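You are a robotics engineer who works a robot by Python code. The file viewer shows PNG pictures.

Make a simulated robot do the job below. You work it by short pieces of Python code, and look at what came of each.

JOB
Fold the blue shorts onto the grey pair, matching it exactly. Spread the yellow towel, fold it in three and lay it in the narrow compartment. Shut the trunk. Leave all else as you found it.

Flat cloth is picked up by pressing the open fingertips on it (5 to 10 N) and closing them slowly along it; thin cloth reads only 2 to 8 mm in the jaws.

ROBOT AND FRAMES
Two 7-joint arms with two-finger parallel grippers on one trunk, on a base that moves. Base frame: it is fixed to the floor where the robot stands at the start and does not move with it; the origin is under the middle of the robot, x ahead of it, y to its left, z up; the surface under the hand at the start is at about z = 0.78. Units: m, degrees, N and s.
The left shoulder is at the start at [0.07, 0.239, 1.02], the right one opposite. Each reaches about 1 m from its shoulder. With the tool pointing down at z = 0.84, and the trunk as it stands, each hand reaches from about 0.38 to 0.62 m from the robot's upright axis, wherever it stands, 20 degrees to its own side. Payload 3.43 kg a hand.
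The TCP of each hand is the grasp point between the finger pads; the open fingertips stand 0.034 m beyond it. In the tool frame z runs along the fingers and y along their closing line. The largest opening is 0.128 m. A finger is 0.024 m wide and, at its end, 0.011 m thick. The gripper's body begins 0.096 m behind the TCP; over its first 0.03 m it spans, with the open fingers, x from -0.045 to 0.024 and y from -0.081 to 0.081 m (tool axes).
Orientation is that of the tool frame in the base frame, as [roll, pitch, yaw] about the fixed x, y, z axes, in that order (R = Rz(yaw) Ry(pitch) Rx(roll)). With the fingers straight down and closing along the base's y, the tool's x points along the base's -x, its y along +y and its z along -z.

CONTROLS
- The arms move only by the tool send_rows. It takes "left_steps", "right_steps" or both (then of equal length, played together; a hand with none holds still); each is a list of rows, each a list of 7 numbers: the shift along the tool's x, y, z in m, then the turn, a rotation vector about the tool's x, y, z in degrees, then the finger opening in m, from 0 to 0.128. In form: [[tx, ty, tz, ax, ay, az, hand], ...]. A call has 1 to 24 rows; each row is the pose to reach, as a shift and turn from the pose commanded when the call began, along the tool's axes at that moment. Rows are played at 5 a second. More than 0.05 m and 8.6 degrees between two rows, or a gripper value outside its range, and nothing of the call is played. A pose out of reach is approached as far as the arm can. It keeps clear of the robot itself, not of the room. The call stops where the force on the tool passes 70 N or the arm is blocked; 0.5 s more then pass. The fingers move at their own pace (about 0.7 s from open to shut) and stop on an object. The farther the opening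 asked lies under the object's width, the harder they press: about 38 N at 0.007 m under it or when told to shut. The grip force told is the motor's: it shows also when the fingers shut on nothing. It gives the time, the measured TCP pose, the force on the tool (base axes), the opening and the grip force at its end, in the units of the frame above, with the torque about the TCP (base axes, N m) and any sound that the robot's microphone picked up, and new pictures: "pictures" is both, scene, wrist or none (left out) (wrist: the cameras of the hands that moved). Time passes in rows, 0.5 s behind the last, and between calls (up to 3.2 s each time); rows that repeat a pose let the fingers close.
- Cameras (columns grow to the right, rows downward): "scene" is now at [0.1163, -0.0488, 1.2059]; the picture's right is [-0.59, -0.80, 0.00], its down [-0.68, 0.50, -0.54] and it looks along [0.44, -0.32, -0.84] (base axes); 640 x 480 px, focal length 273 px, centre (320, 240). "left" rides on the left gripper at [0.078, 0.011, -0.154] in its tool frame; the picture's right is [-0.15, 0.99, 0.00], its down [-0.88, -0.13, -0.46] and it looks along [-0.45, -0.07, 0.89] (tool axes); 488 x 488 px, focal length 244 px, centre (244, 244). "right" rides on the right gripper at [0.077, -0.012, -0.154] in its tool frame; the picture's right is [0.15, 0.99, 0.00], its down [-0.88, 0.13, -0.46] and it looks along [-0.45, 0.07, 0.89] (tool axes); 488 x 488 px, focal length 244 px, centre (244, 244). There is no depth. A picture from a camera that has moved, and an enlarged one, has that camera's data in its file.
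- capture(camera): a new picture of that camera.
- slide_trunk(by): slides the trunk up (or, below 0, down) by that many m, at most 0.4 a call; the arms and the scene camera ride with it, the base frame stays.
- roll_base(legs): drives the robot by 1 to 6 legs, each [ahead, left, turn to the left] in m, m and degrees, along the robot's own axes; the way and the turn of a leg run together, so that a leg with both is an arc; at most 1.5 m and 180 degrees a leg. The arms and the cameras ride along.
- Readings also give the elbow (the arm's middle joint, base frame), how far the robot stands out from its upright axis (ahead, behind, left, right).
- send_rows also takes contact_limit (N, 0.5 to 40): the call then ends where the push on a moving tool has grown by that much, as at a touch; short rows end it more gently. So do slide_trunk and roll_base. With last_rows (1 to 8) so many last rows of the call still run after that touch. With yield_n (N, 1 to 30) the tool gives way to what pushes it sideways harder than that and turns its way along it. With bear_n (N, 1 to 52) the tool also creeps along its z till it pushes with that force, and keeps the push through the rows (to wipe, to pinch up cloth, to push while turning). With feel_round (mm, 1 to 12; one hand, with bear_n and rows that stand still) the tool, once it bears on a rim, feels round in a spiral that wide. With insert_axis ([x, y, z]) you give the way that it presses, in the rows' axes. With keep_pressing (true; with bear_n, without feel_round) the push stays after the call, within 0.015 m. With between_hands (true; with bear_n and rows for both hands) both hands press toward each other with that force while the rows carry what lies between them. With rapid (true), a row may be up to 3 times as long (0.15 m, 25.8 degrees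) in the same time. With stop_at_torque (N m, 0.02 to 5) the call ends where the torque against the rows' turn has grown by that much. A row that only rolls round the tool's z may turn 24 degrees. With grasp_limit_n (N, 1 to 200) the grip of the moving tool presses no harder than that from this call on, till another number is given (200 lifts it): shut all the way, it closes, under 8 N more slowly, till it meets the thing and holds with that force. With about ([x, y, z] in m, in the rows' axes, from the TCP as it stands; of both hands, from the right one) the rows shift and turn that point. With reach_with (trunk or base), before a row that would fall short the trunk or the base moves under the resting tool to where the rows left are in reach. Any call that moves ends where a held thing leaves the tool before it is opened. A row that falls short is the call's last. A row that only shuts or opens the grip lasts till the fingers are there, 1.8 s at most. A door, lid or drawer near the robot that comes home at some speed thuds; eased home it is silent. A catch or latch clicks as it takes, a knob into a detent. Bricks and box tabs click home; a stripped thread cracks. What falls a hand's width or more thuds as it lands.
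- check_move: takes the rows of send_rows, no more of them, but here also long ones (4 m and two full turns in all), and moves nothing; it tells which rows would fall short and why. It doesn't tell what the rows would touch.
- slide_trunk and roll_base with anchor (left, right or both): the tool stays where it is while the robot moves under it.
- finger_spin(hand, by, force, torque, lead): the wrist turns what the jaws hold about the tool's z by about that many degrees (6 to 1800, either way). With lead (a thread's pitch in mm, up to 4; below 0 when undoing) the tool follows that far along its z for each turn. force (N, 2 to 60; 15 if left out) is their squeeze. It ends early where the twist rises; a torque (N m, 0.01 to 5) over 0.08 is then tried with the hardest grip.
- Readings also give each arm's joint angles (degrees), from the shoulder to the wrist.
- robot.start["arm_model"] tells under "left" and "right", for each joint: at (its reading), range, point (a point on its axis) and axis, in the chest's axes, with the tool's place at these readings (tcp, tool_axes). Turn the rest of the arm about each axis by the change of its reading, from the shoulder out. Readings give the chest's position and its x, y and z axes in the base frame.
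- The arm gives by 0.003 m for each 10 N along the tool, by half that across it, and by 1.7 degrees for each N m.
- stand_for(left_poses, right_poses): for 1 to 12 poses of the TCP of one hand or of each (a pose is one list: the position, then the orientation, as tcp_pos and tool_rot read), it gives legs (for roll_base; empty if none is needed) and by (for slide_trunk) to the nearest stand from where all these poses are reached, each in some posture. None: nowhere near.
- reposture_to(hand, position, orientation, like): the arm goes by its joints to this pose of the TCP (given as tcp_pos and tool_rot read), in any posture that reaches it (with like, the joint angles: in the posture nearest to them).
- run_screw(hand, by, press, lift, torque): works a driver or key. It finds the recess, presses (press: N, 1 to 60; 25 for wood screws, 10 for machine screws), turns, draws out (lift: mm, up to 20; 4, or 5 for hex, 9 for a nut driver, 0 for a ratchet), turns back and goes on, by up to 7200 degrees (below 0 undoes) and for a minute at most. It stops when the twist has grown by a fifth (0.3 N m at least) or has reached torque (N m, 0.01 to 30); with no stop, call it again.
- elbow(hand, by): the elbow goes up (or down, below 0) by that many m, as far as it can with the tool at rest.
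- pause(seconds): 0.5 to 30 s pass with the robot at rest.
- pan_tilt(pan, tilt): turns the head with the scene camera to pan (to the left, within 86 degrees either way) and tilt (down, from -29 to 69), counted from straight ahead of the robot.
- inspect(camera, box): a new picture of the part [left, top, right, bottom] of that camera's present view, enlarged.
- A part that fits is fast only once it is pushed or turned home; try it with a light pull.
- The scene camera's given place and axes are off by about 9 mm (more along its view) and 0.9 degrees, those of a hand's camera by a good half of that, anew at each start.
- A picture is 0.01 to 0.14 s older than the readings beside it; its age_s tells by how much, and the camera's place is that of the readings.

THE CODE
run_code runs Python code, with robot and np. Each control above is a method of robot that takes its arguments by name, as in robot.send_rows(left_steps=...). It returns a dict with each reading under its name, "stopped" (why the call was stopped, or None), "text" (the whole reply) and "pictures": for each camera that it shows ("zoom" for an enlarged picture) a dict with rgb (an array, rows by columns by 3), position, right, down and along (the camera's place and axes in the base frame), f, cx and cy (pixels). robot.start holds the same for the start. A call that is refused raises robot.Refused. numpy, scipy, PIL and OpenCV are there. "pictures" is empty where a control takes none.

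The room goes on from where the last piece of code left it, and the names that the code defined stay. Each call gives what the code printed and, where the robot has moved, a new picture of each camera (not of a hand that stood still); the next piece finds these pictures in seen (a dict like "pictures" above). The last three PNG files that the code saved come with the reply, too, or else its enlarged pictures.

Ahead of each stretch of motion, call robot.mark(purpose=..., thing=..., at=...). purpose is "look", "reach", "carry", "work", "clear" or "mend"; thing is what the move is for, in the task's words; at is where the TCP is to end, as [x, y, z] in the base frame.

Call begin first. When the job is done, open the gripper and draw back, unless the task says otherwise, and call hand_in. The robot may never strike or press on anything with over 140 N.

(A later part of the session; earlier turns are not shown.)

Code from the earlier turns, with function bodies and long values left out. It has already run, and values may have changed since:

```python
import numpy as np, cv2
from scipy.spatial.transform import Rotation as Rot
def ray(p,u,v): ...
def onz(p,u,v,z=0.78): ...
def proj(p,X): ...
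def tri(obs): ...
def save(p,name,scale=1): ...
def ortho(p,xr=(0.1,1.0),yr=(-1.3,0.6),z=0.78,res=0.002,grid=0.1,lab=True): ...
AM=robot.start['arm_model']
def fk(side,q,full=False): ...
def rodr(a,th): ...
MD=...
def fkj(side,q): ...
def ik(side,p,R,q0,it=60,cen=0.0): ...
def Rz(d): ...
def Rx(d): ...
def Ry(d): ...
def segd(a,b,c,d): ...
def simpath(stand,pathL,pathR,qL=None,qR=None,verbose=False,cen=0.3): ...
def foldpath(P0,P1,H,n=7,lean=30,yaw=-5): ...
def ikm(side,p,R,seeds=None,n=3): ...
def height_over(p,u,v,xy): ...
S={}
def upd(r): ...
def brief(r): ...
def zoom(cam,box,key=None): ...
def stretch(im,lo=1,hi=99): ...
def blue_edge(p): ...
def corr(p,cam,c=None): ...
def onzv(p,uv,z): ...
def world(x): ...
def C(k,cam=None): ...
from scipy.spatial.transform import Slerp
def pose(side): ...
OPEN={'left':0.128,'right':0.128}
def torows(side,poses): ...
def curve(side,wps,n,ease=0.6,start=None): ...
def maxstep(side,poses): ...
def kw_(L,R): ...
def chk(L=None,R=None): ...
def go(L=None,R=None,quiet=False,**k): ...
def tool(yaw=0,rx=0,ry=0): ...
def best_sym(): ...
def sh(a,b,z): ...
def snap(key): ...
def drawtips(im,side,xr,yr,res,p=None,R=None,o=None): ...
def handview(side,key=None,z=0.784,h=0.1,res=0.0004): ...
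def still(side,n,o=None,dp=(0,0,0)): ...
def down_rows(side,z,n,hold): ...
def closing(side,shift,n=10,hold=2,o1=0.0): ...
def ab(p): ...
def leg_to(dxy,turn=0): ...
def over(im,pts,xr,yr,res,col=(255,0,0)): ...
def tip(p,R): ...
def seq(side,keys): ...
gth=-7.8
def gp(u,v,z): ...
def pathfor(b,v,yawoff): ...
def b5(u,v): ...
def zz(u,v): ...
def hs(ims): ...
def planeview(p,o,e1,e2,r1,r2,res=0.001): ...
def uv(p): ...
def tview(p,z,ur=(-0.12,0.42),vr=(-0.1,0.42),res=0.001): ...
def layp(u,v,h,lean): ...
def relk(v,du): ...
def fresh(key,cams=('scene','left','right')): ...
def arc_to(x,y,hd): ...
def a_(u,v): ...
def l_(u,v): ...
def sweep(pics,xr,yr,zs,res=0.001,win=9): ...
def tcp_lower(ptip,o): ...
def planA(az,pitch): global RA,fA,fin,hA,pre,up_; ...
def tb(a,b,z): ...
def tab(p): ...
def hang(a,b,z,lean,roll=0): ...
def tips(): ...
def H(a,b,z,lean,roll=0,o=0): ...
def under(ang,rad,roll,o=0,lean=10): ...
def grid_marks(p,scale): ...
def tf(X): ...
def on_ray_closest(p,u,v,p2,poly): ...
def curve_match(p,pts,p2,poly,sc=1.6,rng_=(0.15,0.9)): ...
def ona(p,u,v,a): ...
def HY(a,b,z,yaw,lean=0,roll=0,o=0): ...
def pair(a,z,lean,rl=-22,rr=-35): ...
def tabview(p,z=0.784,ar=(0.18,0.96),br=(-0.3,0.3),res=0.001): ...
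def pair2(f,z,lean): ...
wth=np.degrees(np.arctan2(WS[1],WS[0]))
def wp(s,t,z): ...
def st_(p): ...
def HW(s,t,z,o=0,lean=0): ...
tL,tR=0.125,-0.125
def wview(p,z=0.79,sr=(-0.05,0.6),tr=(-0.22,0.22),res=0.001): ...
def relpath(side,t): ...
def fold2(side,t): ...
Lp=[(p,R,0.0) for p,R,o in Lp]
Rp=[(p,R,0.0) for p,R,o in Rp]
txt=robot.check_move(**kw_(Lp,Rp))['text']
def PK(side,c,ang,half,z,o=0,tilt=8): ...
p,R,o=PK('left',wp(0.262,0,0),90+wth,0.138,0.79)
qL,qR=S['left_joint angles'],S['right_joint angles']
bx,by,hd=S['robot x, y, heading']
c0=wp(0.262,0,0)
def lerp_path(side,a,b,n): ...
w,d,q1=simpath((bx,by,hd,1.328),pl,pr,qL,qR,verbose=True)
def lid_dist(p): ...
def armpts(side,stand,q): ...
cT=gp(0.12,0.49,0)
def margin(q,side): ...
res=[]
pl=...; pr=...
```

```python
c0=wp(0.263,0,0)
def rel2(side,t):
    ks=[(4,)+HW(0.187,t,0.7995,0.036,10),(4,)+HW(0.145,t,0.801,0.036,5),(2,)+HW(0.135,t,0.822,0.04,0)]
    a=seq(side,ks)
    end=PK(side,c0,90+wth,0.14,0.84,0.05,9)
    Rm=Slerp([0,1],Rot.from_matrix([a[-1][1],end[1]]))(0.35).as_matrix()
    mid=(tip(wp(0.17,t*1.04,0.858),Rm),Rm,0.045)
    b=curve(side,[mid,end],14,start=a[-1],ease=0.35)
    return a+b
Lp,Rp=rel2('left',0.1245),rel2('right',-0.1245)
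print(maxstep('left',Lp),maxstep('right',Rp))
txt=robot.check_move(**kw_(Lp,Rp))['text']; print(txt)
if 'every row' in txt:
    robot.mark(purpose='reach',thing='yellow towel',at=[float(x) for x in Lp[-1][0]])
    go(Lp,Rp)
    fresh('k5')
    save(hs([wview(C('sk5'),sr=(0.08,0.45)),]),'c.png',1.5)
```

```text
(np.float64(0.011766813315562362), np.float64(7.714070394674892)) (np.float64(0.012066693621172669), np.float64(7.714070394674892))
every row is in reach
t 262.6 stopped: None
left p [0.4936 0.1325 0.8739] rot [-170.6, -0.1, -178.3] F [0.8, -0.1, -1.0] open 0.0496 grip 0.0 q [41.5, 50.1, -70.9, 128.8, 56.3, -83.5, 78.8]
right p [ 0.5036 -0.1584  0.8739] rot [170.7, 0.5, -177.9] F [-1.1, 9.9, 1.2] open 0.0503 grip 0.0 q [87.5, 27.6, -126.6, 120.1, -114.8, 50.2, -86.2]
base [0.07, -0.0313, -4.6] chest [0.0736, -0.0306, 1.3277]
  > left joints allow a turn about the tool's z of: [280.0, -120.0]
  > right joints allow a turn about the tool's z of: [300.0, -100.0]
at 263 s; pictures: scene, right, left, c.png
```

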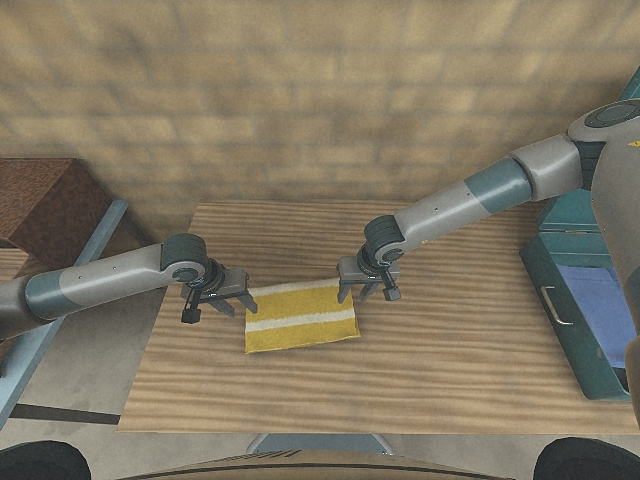

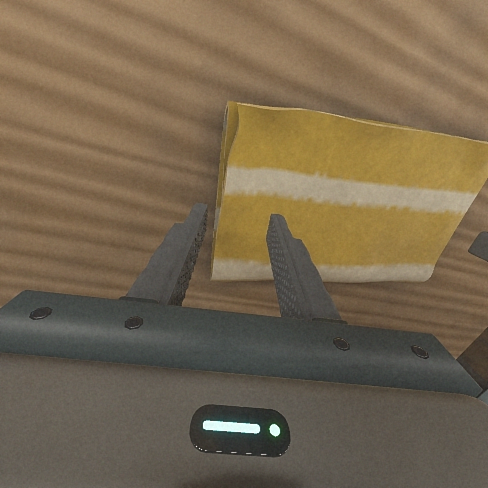

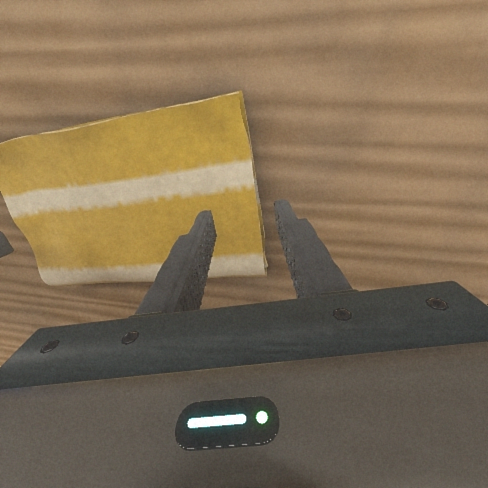

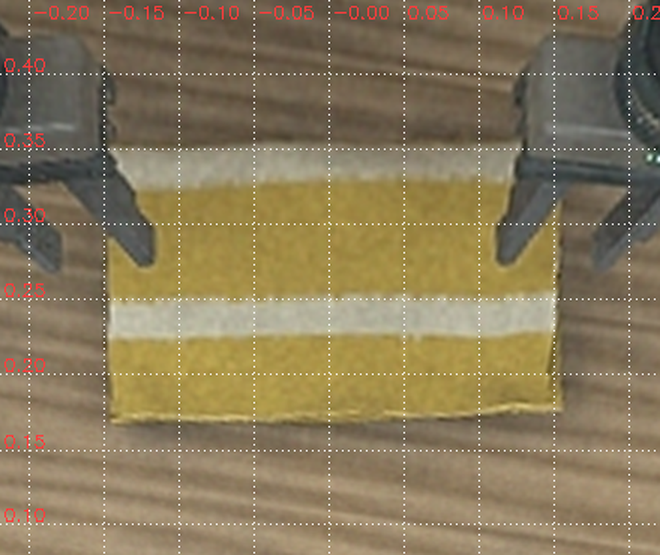

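```python
print({k:v for k,v in S.items() if 'elbow' in k}, lid_dist(np.array(S['right_elbow'])) if 'right_elbow' in S else None)
a=wview(C('lk5'),z=0.790,sr=(0.12,0.40),tr=(-0.2,0.2)); b=wview(C('rk5'),z=0.790,sr=(0.12,0.40),tr=(-0.2,0.2))
save(np.vstack([a,b]),'a.png',1.7)
save(hs([zoom('left',[150,70,350,290])['rgb'],zoom('right',[150,80,350,300])['rgb']]),'b.png')
```

```text
{'left_elbow': [0.388, 0.493, 1.1121], 'right_elbow': [0.494, -0.481, 1.291]} 0.3410141429170722
at 263 s; pictures: a.png, b.png
```

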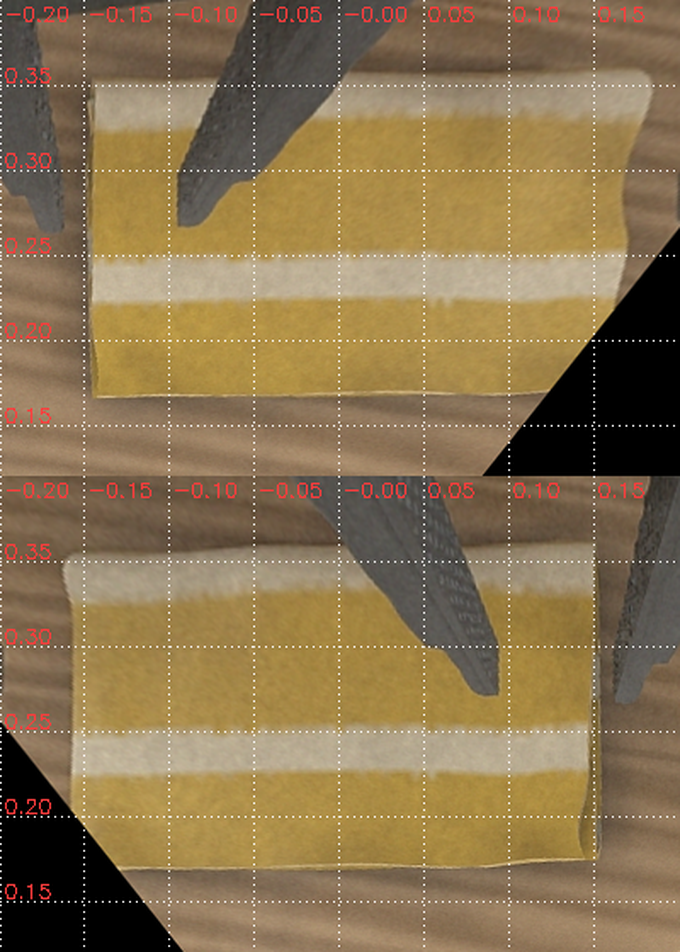

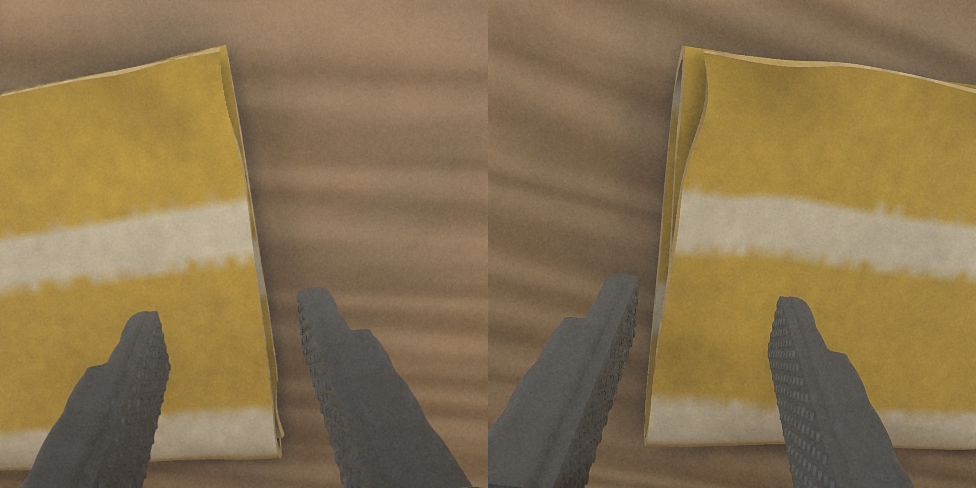

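```python
c0=wp(0.2645,-0.0025,0); a0=90+wth+0.9
Lp=curve('left',[PK('left',c0,a0,0.137,0.812,0.05,8),PK('left',c0,a0,0.137,0.792,0.05,8)],6)
Rp=curve('right',[PK('right',c0,a0,0.137,0.812,0.05,8),PK('right',c0,a0,0.137,0.792,0.05,8)],6)
print(st_(Lp[-1][0]+0.034*Lp[-1][1][:,2]),st_(Rp[-1][0]+0.034*Rp[-1][1][:,2]))
go(Lp,Rp,quiet=True)
print([st_(x) for x in tips()],S['left_ft_force'],S['right_ft_force'])
go(still('left',5),still('right',5),bear_n=7)
print([st_(x) for x in tips()])
save(hs([zoom('left',[170,140,320,290])['rgb'],zoom('right',[170,140,320,290])['rgb']]),'b.png')
```

```text
[0.2623 0.1345 0.792 ] [ 0.2667 -0.1395  0.792 ]
[array([0.2628, 0.1341, 0.792 ]), array([ 0.2661, -0.1401,  0.7918])] [1.2, 0.0, -0.7] [-0.6, 9.5, 1.0]
t 265.5 stopped: None
left p [0.4932 0.1252 0.819 ] rot [-172.0, 0.0, -177.1] F [1.5, 1.6, 5.3] open 0.0496 grip 0.0 q [37.7, 47.0, -73.4, 122.6, 50.3, -80.5, 78.4]
right p [ 0.5066 -0.157   0.8191] rot [171.9, -0.1, -177.0] F [-0.6, 8.1, 6.3] open 0.05 grip 0.0 q [79.7, 26.5, -124.8, 113.2, -117.4, 51.0, -90.2]
base [0.07, -0.0313, -4.6] chest [0.0727, -0.0306, 1.3285]
  > left joints allow a turn about the tool's z of: [290.0, -130.0]
  > right joints allow a turn about the tool's z of: [320.0, -100.0]
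[array([0.2626, 0.1337, 0.7853]), array([ 0.2663, -0.1392,  0.7854])]
at 266 s; pictures: scene, right, left, b.png
```

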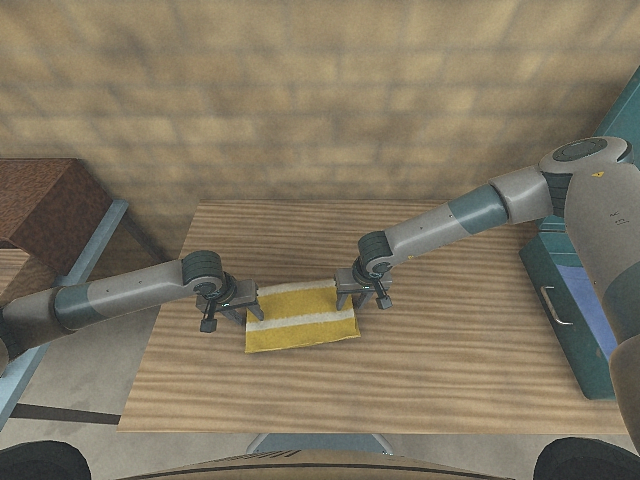

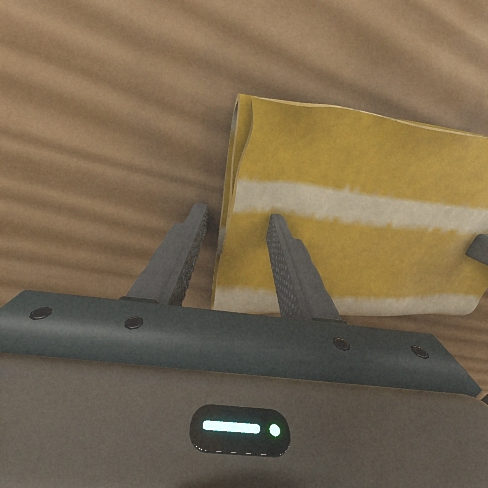

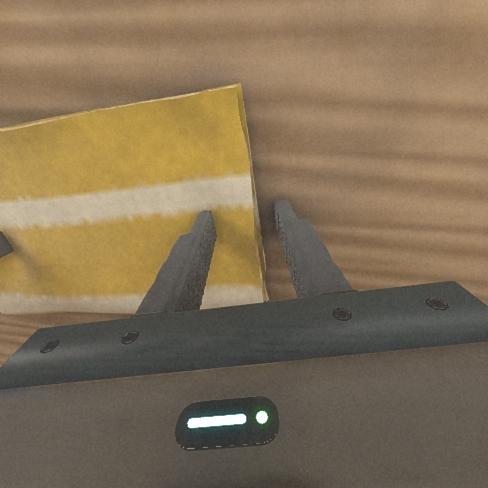

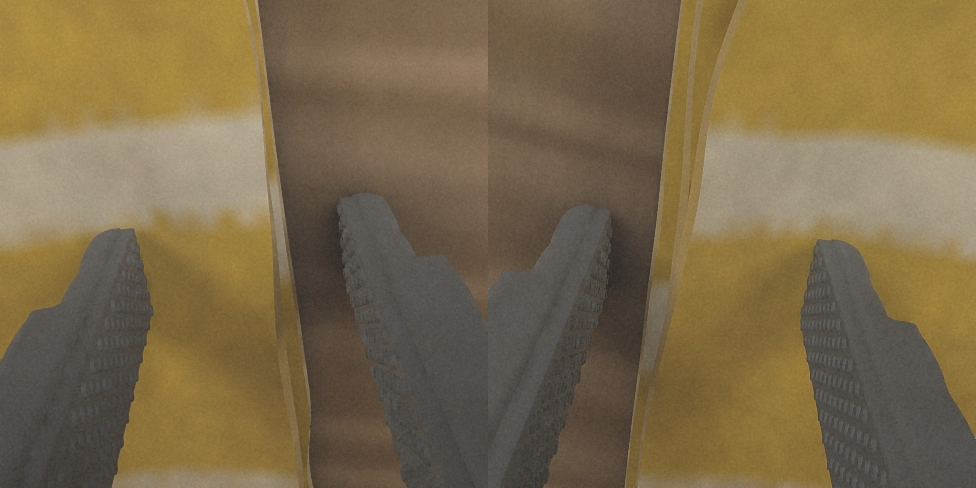

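```python
dd=np.array([np.cos(np.radians(a0)),np.sin(np.radians(a0)),0])
go(closing('left',-0.018*dd,n=11,hold=3),closing('right',0.018*dd,n=11,hold=3),bear_n=7)
print([st_(x) for x in tips()])
fresh('k6')
save(hs([zoom('left',[170,90,320,240])['rgb'],zoom('right',[170,90,320,240])['rgb']]),'b.png')
save(zoom('scene',[225,260,385,380]),'c.png')
```

```text
t 268.5 stopped: None
left p [0.4949 0.1067 0.8234] rot [-172.4, 0.0, -176.9] F [1.1, 2.3, 7.3] open 0.0078 grip 24.0 q [38.5, 44.3, -73.4, 122.5, 50.0, -83.0, 80.2]
right p [ 0.5062 -0.1386  0.8228] rot [172.4, 0.0, -177.0] F [-0.1, 7.8, 8.4] open 0.0078 grip 20.3 q [79.5, 24.1, -123.8, 113.0, -117.2, 52.7, -88.3]
base [0.07, -0.0313, -4.7] chest [0.0726, -0.0306, 1.3283]
  > left joints allow a turn about the tool's z of: [290.0, -130.0]
  > right joints allow a turn about the tool's z of: [320.0, -100.0]
[array([0.2637, 0.1154, 0.7897]), array([ 0.2666, -0.1211,  0.7891])]
at 269 s; pictures: scene, right, left, b.png, c.png
```

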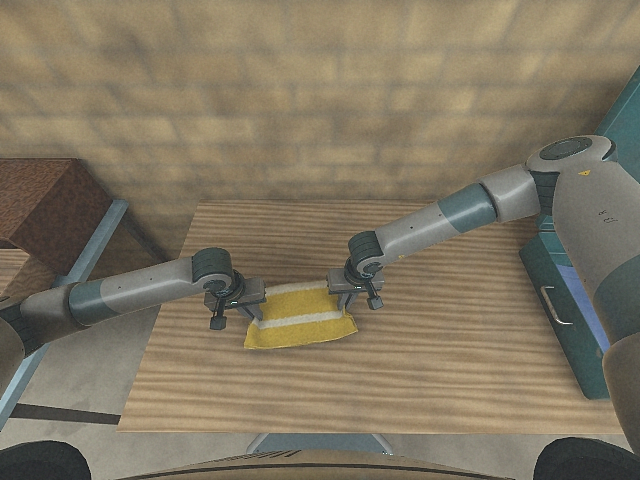

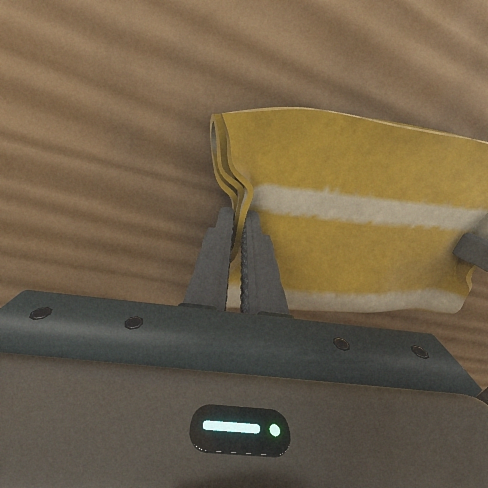

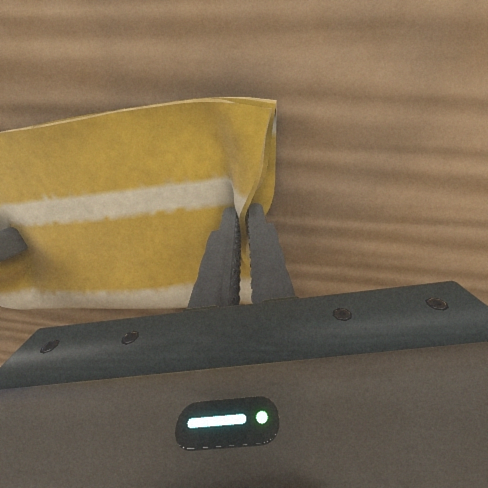

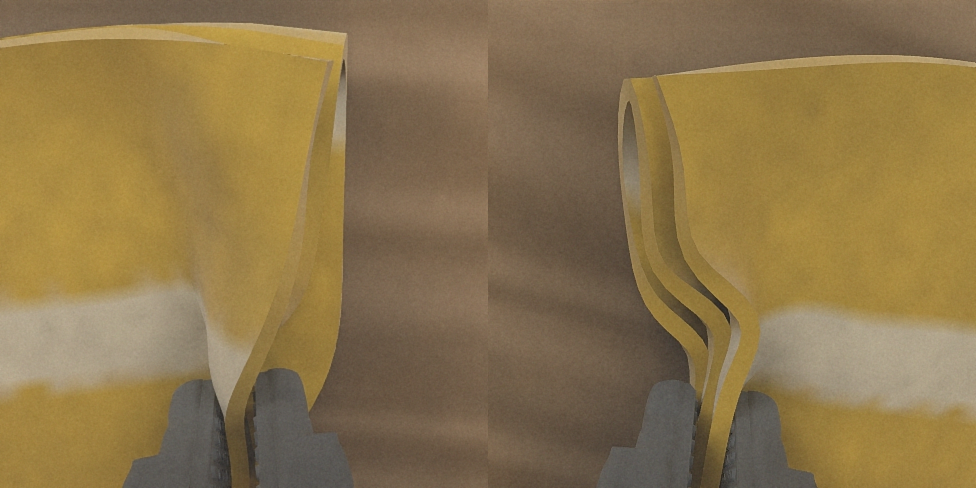

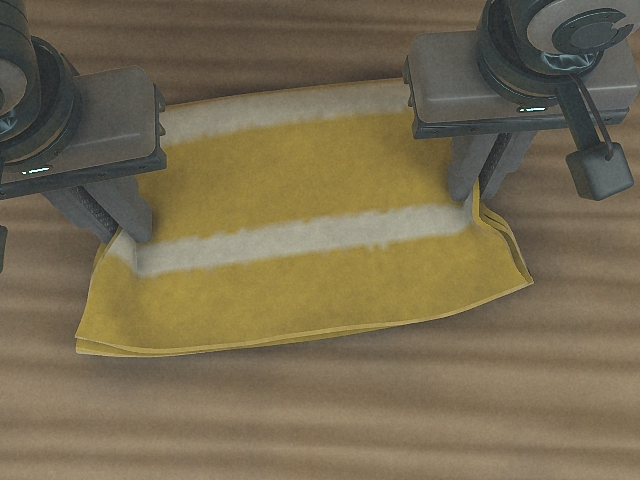

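```python
save(hs([zoom('left',[205,160,290,245])['rgb'],zoom('left',[205,235,290,320])['rgb']]),'a.png')
save(zoom('scene',[230,300,290,345]),'b.png')
save(hs([zoom('left',[0,200,70,270])['rgb'],zoom('right',[418,220,488,290])['rgb']]),'c.png')
```

```text
at 269 s; pictures: a.png, b.png, c.png
```

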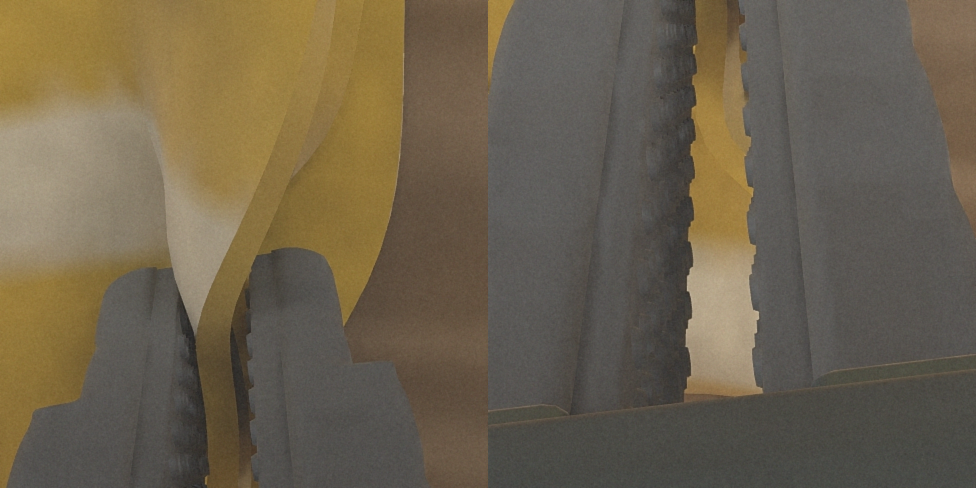

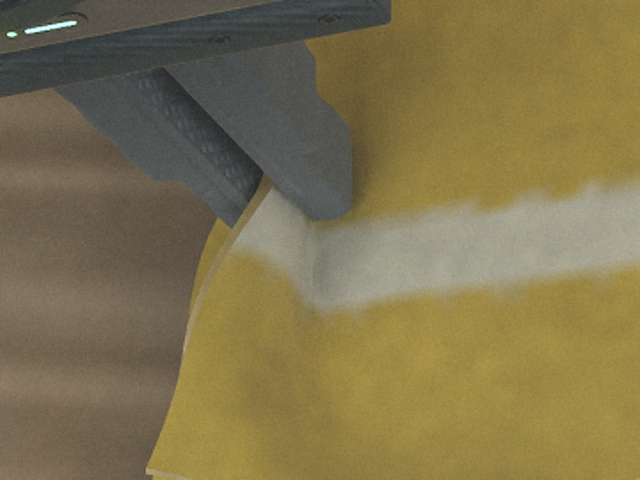

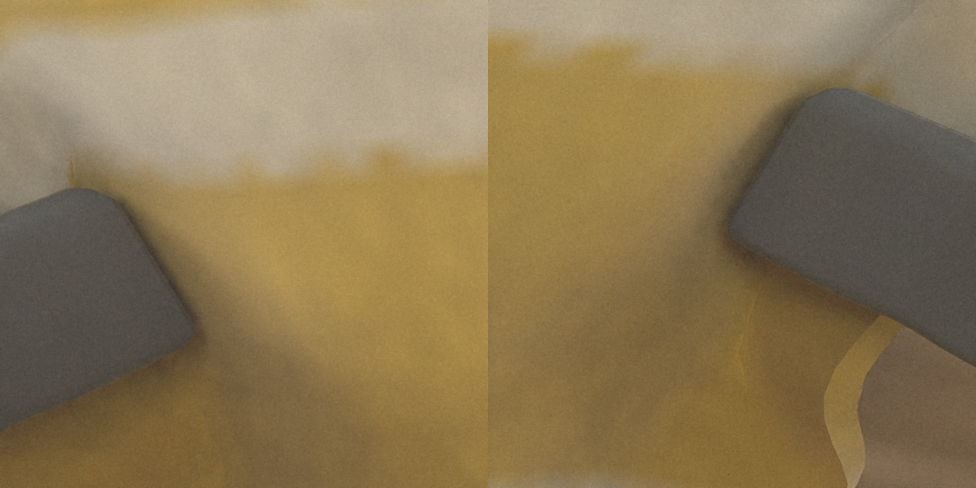

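```python
cN=(tips()[0]+tips()[1])/2; dv=tips()[0]-tips()[1]; aN=np.degrees(np.arctan2(dv[1],dv[0])); half=np.linalg.norm(dv[:2])/2; print(cN,aN,half)
Lp=curve('left',[PK('left',cN,a0,half,0.875,0,8)],7); Rp=curve('right',[PK('right',cN,a0,half,0.875,0,8)],7)
robot.mark(purpose='carry',thing='yellow towel',at=[float(x) for x in PK('left',cT,gth,half,0.795)[0]])
go(Lp,Rp)
fresh('k7')
save(hs([zoom('left',[150,70,350,270])['rgb'],zoom('right',[150,70,350,270])['rgb']]),'b.png')
save(zoom('scene',[215,235,395,370]),'c.png')
```

```text
[ 0.5006 -0.0159  0.7894] 92.62184444897348 0.11828347299722519
t 270.5 stopped: None
left p [0.4937 0.1073 0.9049] rot [-171.9, 0.0, -177.3] F [1.6, -2.0, -1.8] open 0.0063 grip 18.7 q [44.0, 45.7, -69.0, 131.3, 58.1, -90.9, 84.3]
right p [ 0.5064 -0.1393  0.9055] rot [171.7, -0.2, -177.4] F [-1.0, 11.2, 0.4] open 0.0074 grip 18.4 q [87.7, 26.8, -120.6, 121.2, -110.0, 56.2, -87.6]
base [0.07, -0.0313, -4.6] chest [0.0739, -0.0305, 1.3276]
  > left joints allow a turn about the tool's z of: [290.0, -100.0]
  > right joints allow a turn about the tool's z of: [290.0, -100.0]
at 271 s; pictures: scene, right, left, b.png, c.png
```

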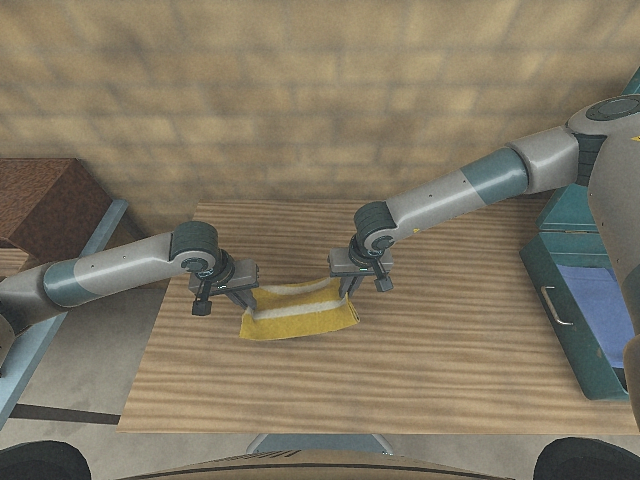

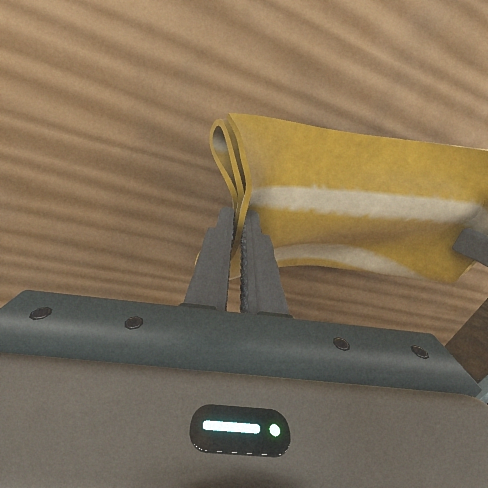

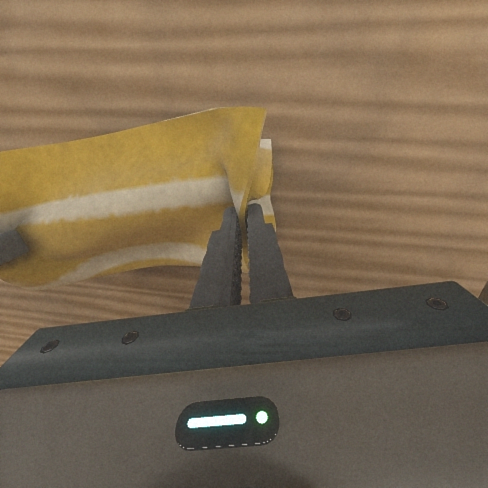

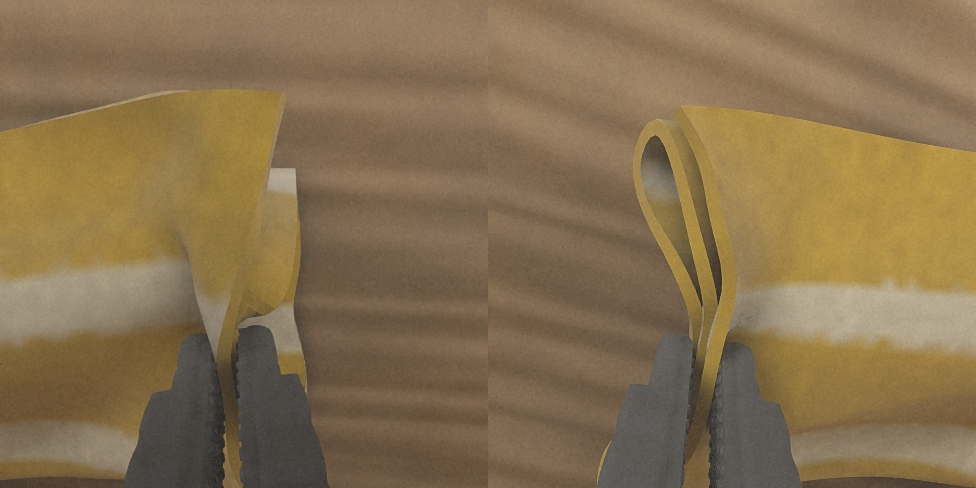

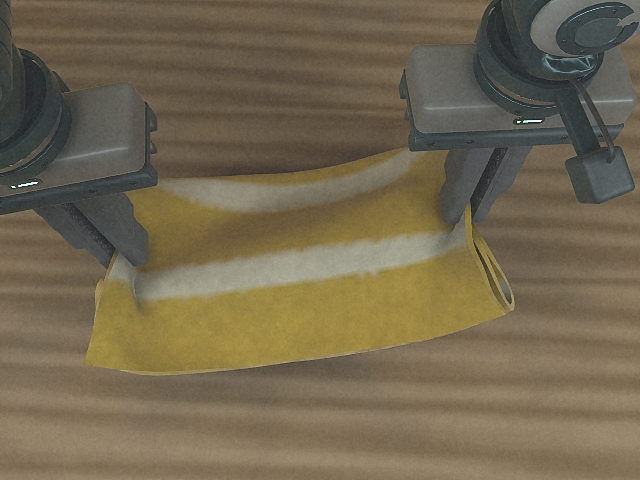

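```python
save(hs([zoom('left',[215,130,295,250])['rgb']]),'a.png',1.6)
save(zoom('scene',[228,290,278,345]),'b.png')
save(hs([zoom('right',[380,190,488,298])['rgb'],zoom('left',[205,215,295,305])['rgb']]),'c.png')
print(OPEN, S['left_gripper_force'],S['right_gripper_force'])
```

```text
{'left': np.float64(0.0), 'right': np.float64(0.0)} 18.7 18.4
at 271 s; pictures: a.png, b.png, c.png
```

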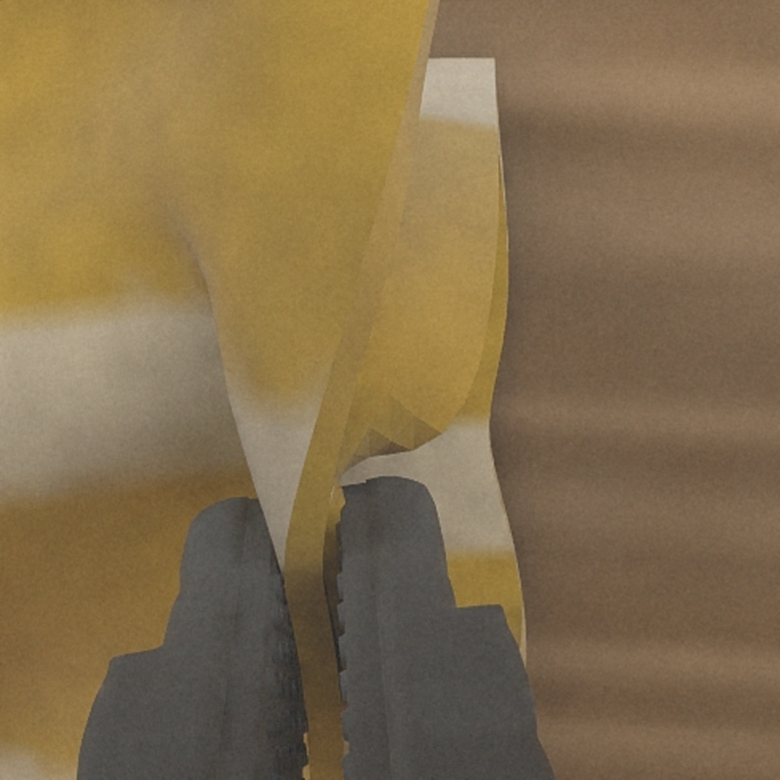

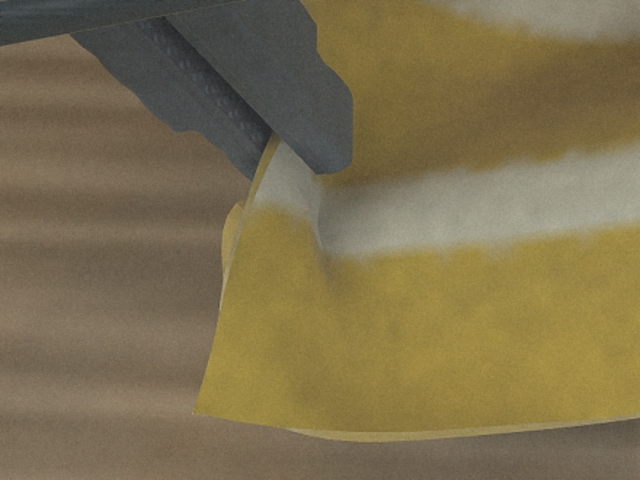

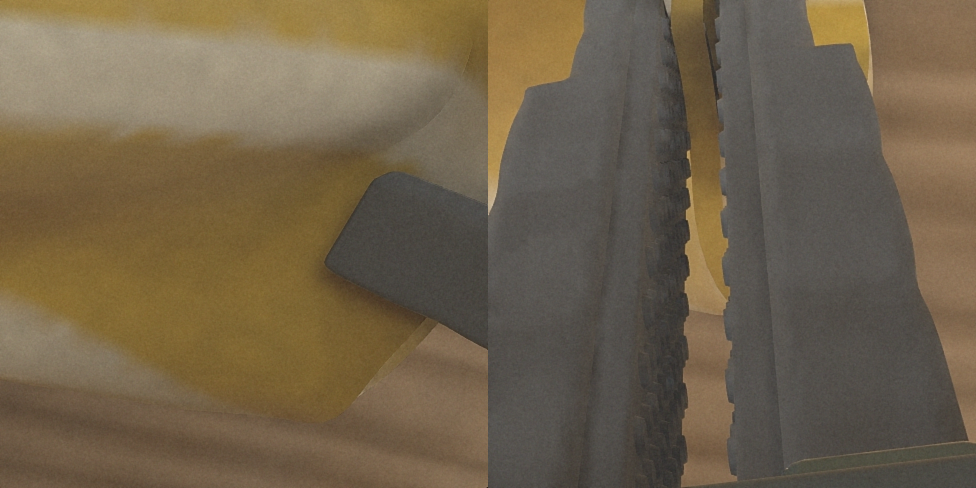

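```python
ST=(-0.07,-0.83,-45.0)
bx,by,hd=S['robot x, y, heading']; ch=S['chest position'][2]
cl=Rz(ST[2]).T@(cT-[ST[0],ST[1],0]); al=gth-ST[2]
cE=Rz(hd)@cl+[bx,by,0]; aE=al+hd; print(cE,aE)
def pairpath(c1,a1,z1,c2,a2,z2,n,hf,tilt=(8,8),zpow=1.0):
    t=np.arange(1,n+1)/n; e=0.4*t+0.6*(0.5-0.5*np.cos(np.pi*t)); L=[];R=[]
    for f in e:
        c=c1+(c2-c1)*f; a=a1+(a2-a1)*f; z=z1+(z2-z1)*(1-(1-f)**zpow); ti=tilt[0]+(tilt[1]-tilt[0])*f
        L.append(PK('left',c,a,hf,z,0,ti)); R.append(PK('right',c,a,hf,z,0,ti))
    return L,R
zc=np.mean([x[2] for x in tips()])
Lp,Rp=pairpath(np.r_[cN[:2],0],a0,zc,cE,aE,1.0,16,half,zpow=1.6)
chk(Lp,Rp)
w,d,qE=simpath((bx,by,hd,ch),[x[:2] for x in Lp],[x[:2] for x in Rp],S['left_joint angles'],S['right_joint angles']); print(w,d,{s:np.round(qE[s]) for s in qE})
def arcposes(p0,leg,n=20):
    x,y,h=p0; out=[]
    for i in range(n):
        hm=h+leg[2]/n/2; v=Rz(hm)@np.array([leg[0]/n,leg[1]/n,0]); x+=v[0];y+=v[1];h+=leg[2]/n; out.append((x,y,h))
    return out
leg=arc_to(*ST); print(leg)
for st in arcposes((bx,by,hd),leg,10):
    print(np.round(st,2),[round(min(lid_dist(p) for p in armpts(s,st+(ch,),qE[s])),3) for s in qE],'table edge gap',round(0.225-tab(np.array([st[0],st[1],0]))[0],3))
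```

```text
[ 0.646  -0.0502  0.    ] 32.6
left max step [0.026 5.03 ]
right max step [0.013 5.03 ]
every row is in reach
5.7203561425861294e-05 0.2738653370517478 {'left': array([ 86.,  22., -92.,  75.,  95., -85.,   0.]), 'right': array([  90.,   27., -100.,  124., -103.,   77.,  -28.])}
[0.212298253326301, -0.8002402291595135, -40.4]
[ 0.08 -0.11 -8.64] [np.float64(0.617), np.float64(0.298)] table edge gap 0.135
[  0.09  -0.2  -12.68] [np.float64(0.488), np.float64(0.289)] table edge gap 0.122
[  0.09  -0.28 -16.72] [np.float64(0.357), np.float64(0.29)] table edge gap 0.115
[  0.08  -0.36 -20.76] [np.float64(0.227), np.float64(0.247)] table edge gap 0.114
[  0.07  -0.44 -24.8 ] [np.float64(0.096), np.float64(0.232)] table edge gap 0.119
[  0.05  -0.52 -28.84] [np.float64(0.0), np.float64(0.252)] table edge gap 0.13
[  0.03  -0.6  -32.88] [np.float64(0.017), np.float64(0.279)] table edge gap 0.147
[  0.    -0.68 -36.92] [np.float64(0.049), np.float64(0.314)] table edge gap 0.169
[ -0.03  -0.76 -40.96] [np.float64(0.09), np.float64(0.357)] table edge gap 0.197
[ -0.07  -0.83 -45.  ] [np.float64(0.139), np.float64(0.407)] table edge gap 0.23
at 271 s; pictures: scene
```

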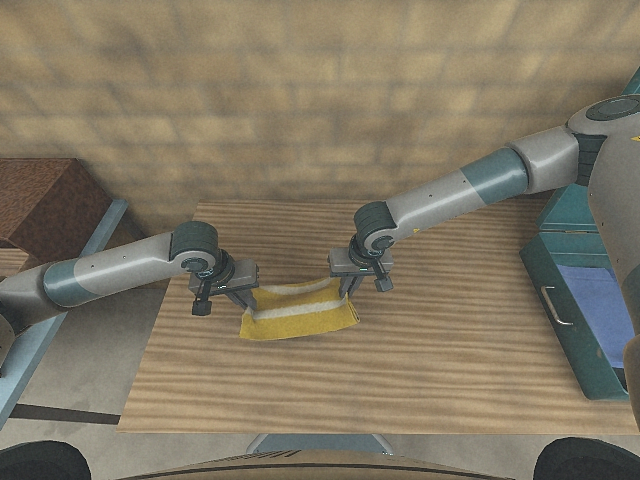

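```python
clc=cl+np.array([-0.045,0,0]); cE=Rz(hd)@clc+[bx,by,0]
Lp,Rp=pairpath(np.r_[cN[:2],0],a0,zc,cE,aE,1.0,15,half,zpow=1.6)
print(robot.check_move(**kw_(Lp,Rp))['text'],maxstep('left',Lp))
w,d,qE=simpath((bx,by,hd,ch),[x[:2] for x in Lp],[x[:2] for x in Rp],S['left_joint angles'],S['right_joint angles']); print(w,d,{s:np.round(qE[s]) for s in qE})
def arcleg(p0,p1):
    t=p1[2]-p0[2]; k=np.sinc(np.radians(t/2)/np.pi); v=Rz(p0[2]+t/2).T@np.array([p1[0]-p0[0],p1[1]-p0[1],0])/k; return [float(v[0]),float(v[1]),float(t)]
for W in [(-0.02,-0.35,-30),(-0.05,-0.38,-33),(-0.04,-0.40,-38),(-0.06,-0.42,-30)]:
    l1=arcleg((bx,by,hd),W); l2=arcleg(W,ST)
    ps=arcposes((bx,by,hd),l1,8)+arcposes(W,l2,10)
    print(W,np.round([min(lid_dist(p) for s in qE for p in armpts(s,st+(ch,),qE[s])) for st in ps],2))
```

```text
every row is in reach (np.float64(0.024456814354946937), np.float64(5.382960510576751))
7.166971200374395e-05 0.27386533705174776 {'left': array([ 86.,  26., -93.,  87.,  95., -84.,   8.]), 'right': array([  90.,   26., -101.,  131., -105.,   79.,  -20.])}
(-0.02, -0.35, -30) [0.33 0.32 0.34 0.37 0.37 0.3  0.23 0.18 0.14 0.13 0.13 0.13 0.13 0.14
 0.14 0.15 0.16 0.17]
(-0.05, -0.38, -33) [0.33 0.33 0.35 0.38 0.33 0.25 0.2  0.18 0.16 0.16 0.16 0.15 0.16 0.16
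 0.16 0.16 0.17 0.17]
(-0.04, -0.4, -38) [0.33 0.33 0.36 0.37 0.28 0.2  0.16 0.17 0.17 0.17 0.17 0.16 0.16 0.17
 0.17 0.17 0.17 0.17]
(-0.06, -0.42, -30) [0.33 0.32 0.34 0.38 0.32 0.25 0.19 0.17 0.16 0.15 0.15 0.15 0.15 0.15
 0.16 0.16 0.17 0.17]
at 271 s; pictures: scene
```

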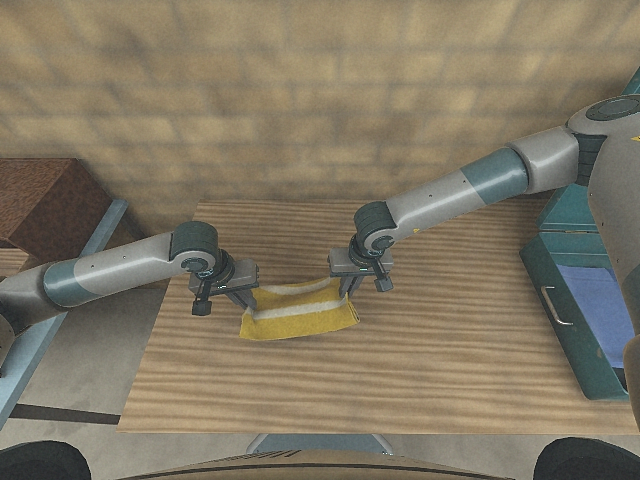

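```python
go(Lp,Rp)
qA={s:np.array(S[s+'_joint angles']) for s in('left','right')}
W=(-0.05,-0.39,-36); bx,by,hd=S['robot x, y, heading']
l1=arcleg((bx,by,hd),W); l2=arcleg(W,ST)
ps=arcposes((bx,by,hd),l1,8)+arcposes(W,l2,10)
for s in qA: print(s,np.round([min(lid_dist(p) for p in armpts(s,st+(ch,),qA[s])) for st in ps],2))
print(S['left_elbow'],S['right_elbow'])
fresh('k8'); save(zoom('scene',[220,190,420,340]),'c.png')
```

```text
t 274.1 stopped: None
left p [0.7042 0.0196 1.0343] rot [-171.6, 0.1, 122.7] F [-0.8, -0.2, -0.7] open 0.0063 grip 18.0 q [72.0, 25.0, -70.1, 89.0, 81.5, -100.0, 8.3]
right p [ 0.4974 -0.1131  1.0338] rot [171.8, 0.0, 122.8] F [0.0, 3.6, -0.6] open 0.0074 grip 18.6 q [95.4, 24.3, -107.1, 132.5, -104.8, 73.2, -16.9]
base [0.07, -0.0313, -4.6] chest [0.0749, -0.0311, 1.3273]
  > left joints allow a turn about the tool's z of: [180.0, -170.0]
  > right joints allow a turn about the tool's z of: [200.0, -160.0]
left [0.66 0.57 0.48 0.39 0.31 0.23 0.19 0.18 0.18 0.17 0.17 0.17 0.17 0.17
 0.17 0.17 0.17 0.17]
right [0.34 0.34 0.36 0.39 0.4  0.4  0.41 0.45 0.44 0.44 0.44 0.44 0.44 0.44
 0.44 0.44 0.44 0.45]
[0.554, 0.324, 1.214] [0.508, -0.455, 1.356]
at 274 s; pictures: scene, right, left, c.png
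```

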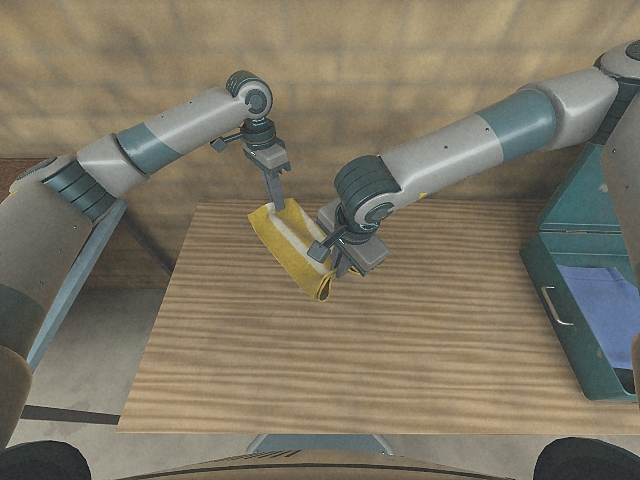

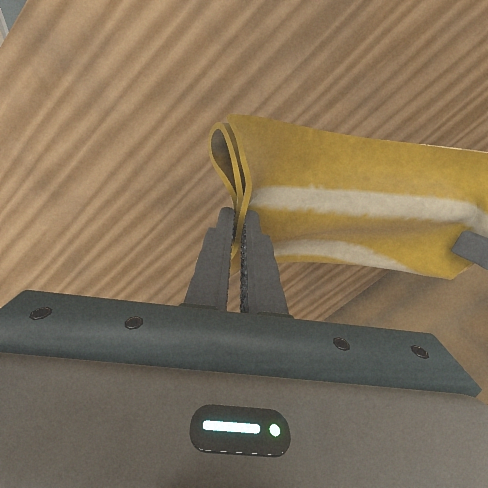

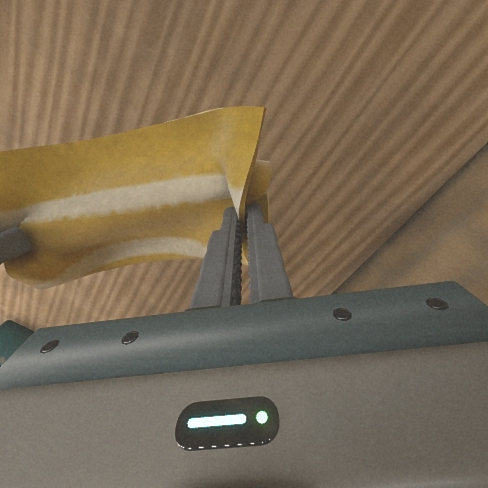

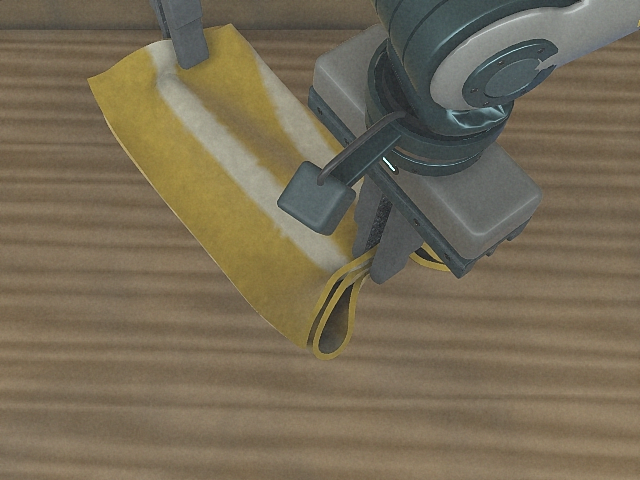

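```python
save(hs([zoom('left',[215,130,305,270])['rgb'],]),'a.png',1.6)
save(zoom('right',[250,120,488,320]),'b.png',1.4)
```

```text
at 274 s; pictures: a.png, b.png
```

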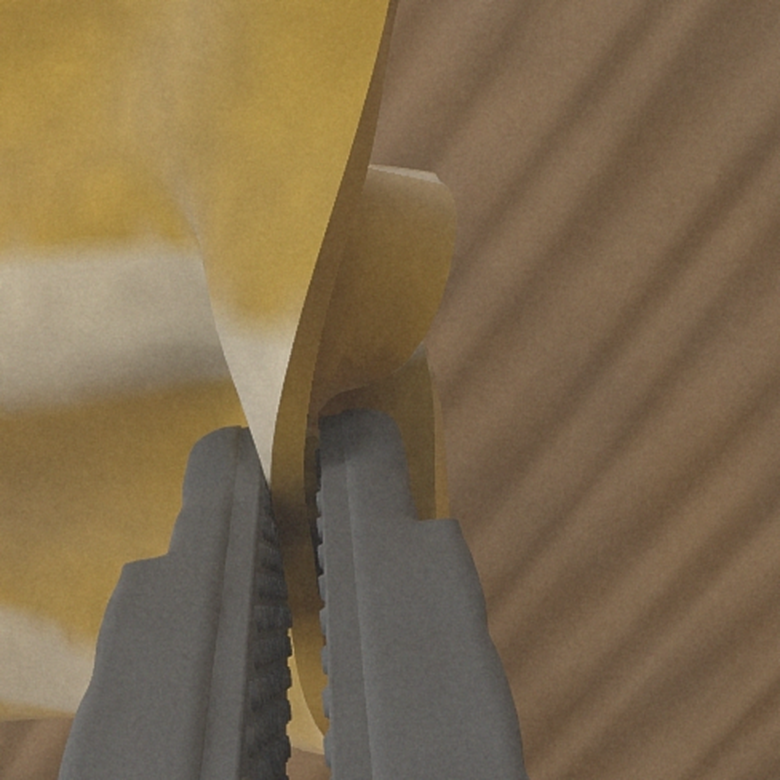

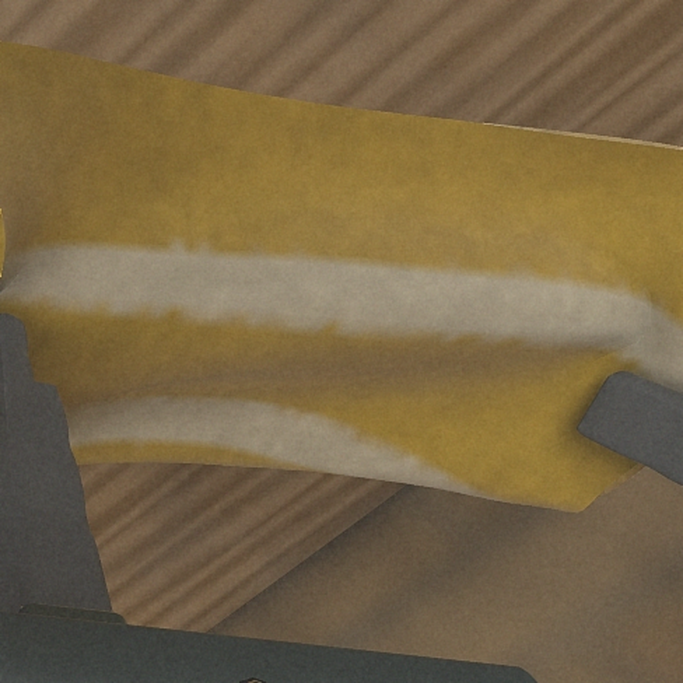

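```python
upd(robot.slide_trunk(by=0.06))
bx,by,hd=S['robot x, y, heading']
l1=arcleg((bx,by,hd),W); l2=arcleg(W,ST)
r=robot.roll_base(legs=[l1,l2]); brief(r)
print([np.round(np.r_[uv(x),x[2]],3) for x in tips()])
fresh('k9')
```

```text
t 280.8 stopped: None
left p [ 0.4491 -1.2011  1.0937] rot [-171.9, 0.0, 82.8] F [-0.4, 0.1, -0.4] open 0.0063 grip 18.7 q [71.7, 24.9, -70.0, 89.1, 80.9, -100.0, 8.6]
right p [ 0.2053 -1.1691  1.0932] rot [171.8, -0.1, 82.6] F [3.5, 2.9, -0.1] open 0.0074 grip 18.0 q [95.0, 24.3, -107.1, 132.4, -105.2, 73.3, -17.0]
base [-0.0671, -0.8293, -44.7] chest [-0.0643, -0.8339, 1.3893]
[array([0.205, 0.461, 1.06 ]), array([-0.031,  0.462,  1.06 ])]
at 281 s; pictures: scene, right, left
```

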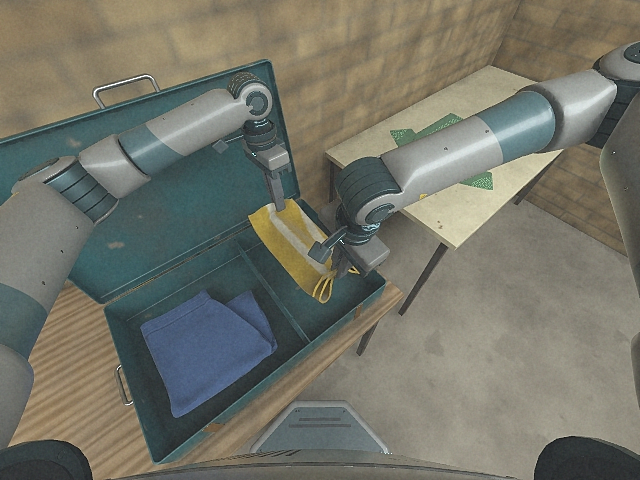

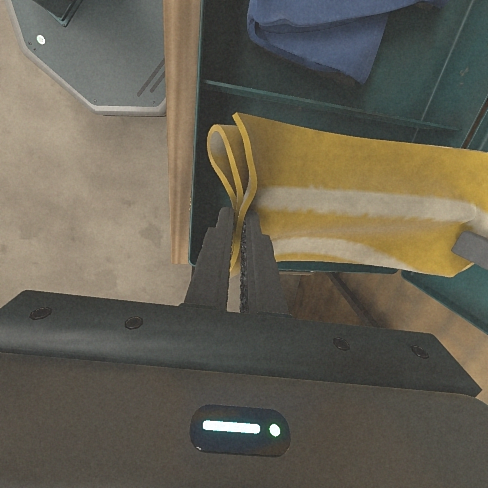

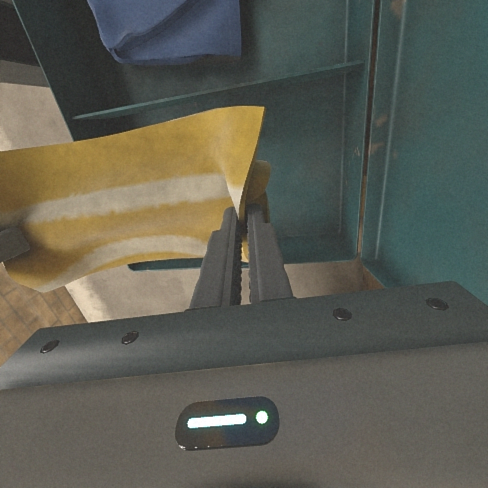

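```python
ur=(-0.15,0.42); vr=(0.25,0.72)
save(hs([stretch(tview(C(k),0.885,ur,vr),1,90) for k in('sk9','lk9','rk9')]),'a.png',1.2)
save(hs([stretch(tview(C(k),0.868,ur,vr),1,90) for k in('sk9','lk9','rk9')]),'b.png',1.2)
save(zoom('scene',[220,180,420,360]),'c.png',1.3)
```

```text
at 281 s; pictures: a.png, b.png, c.png
```

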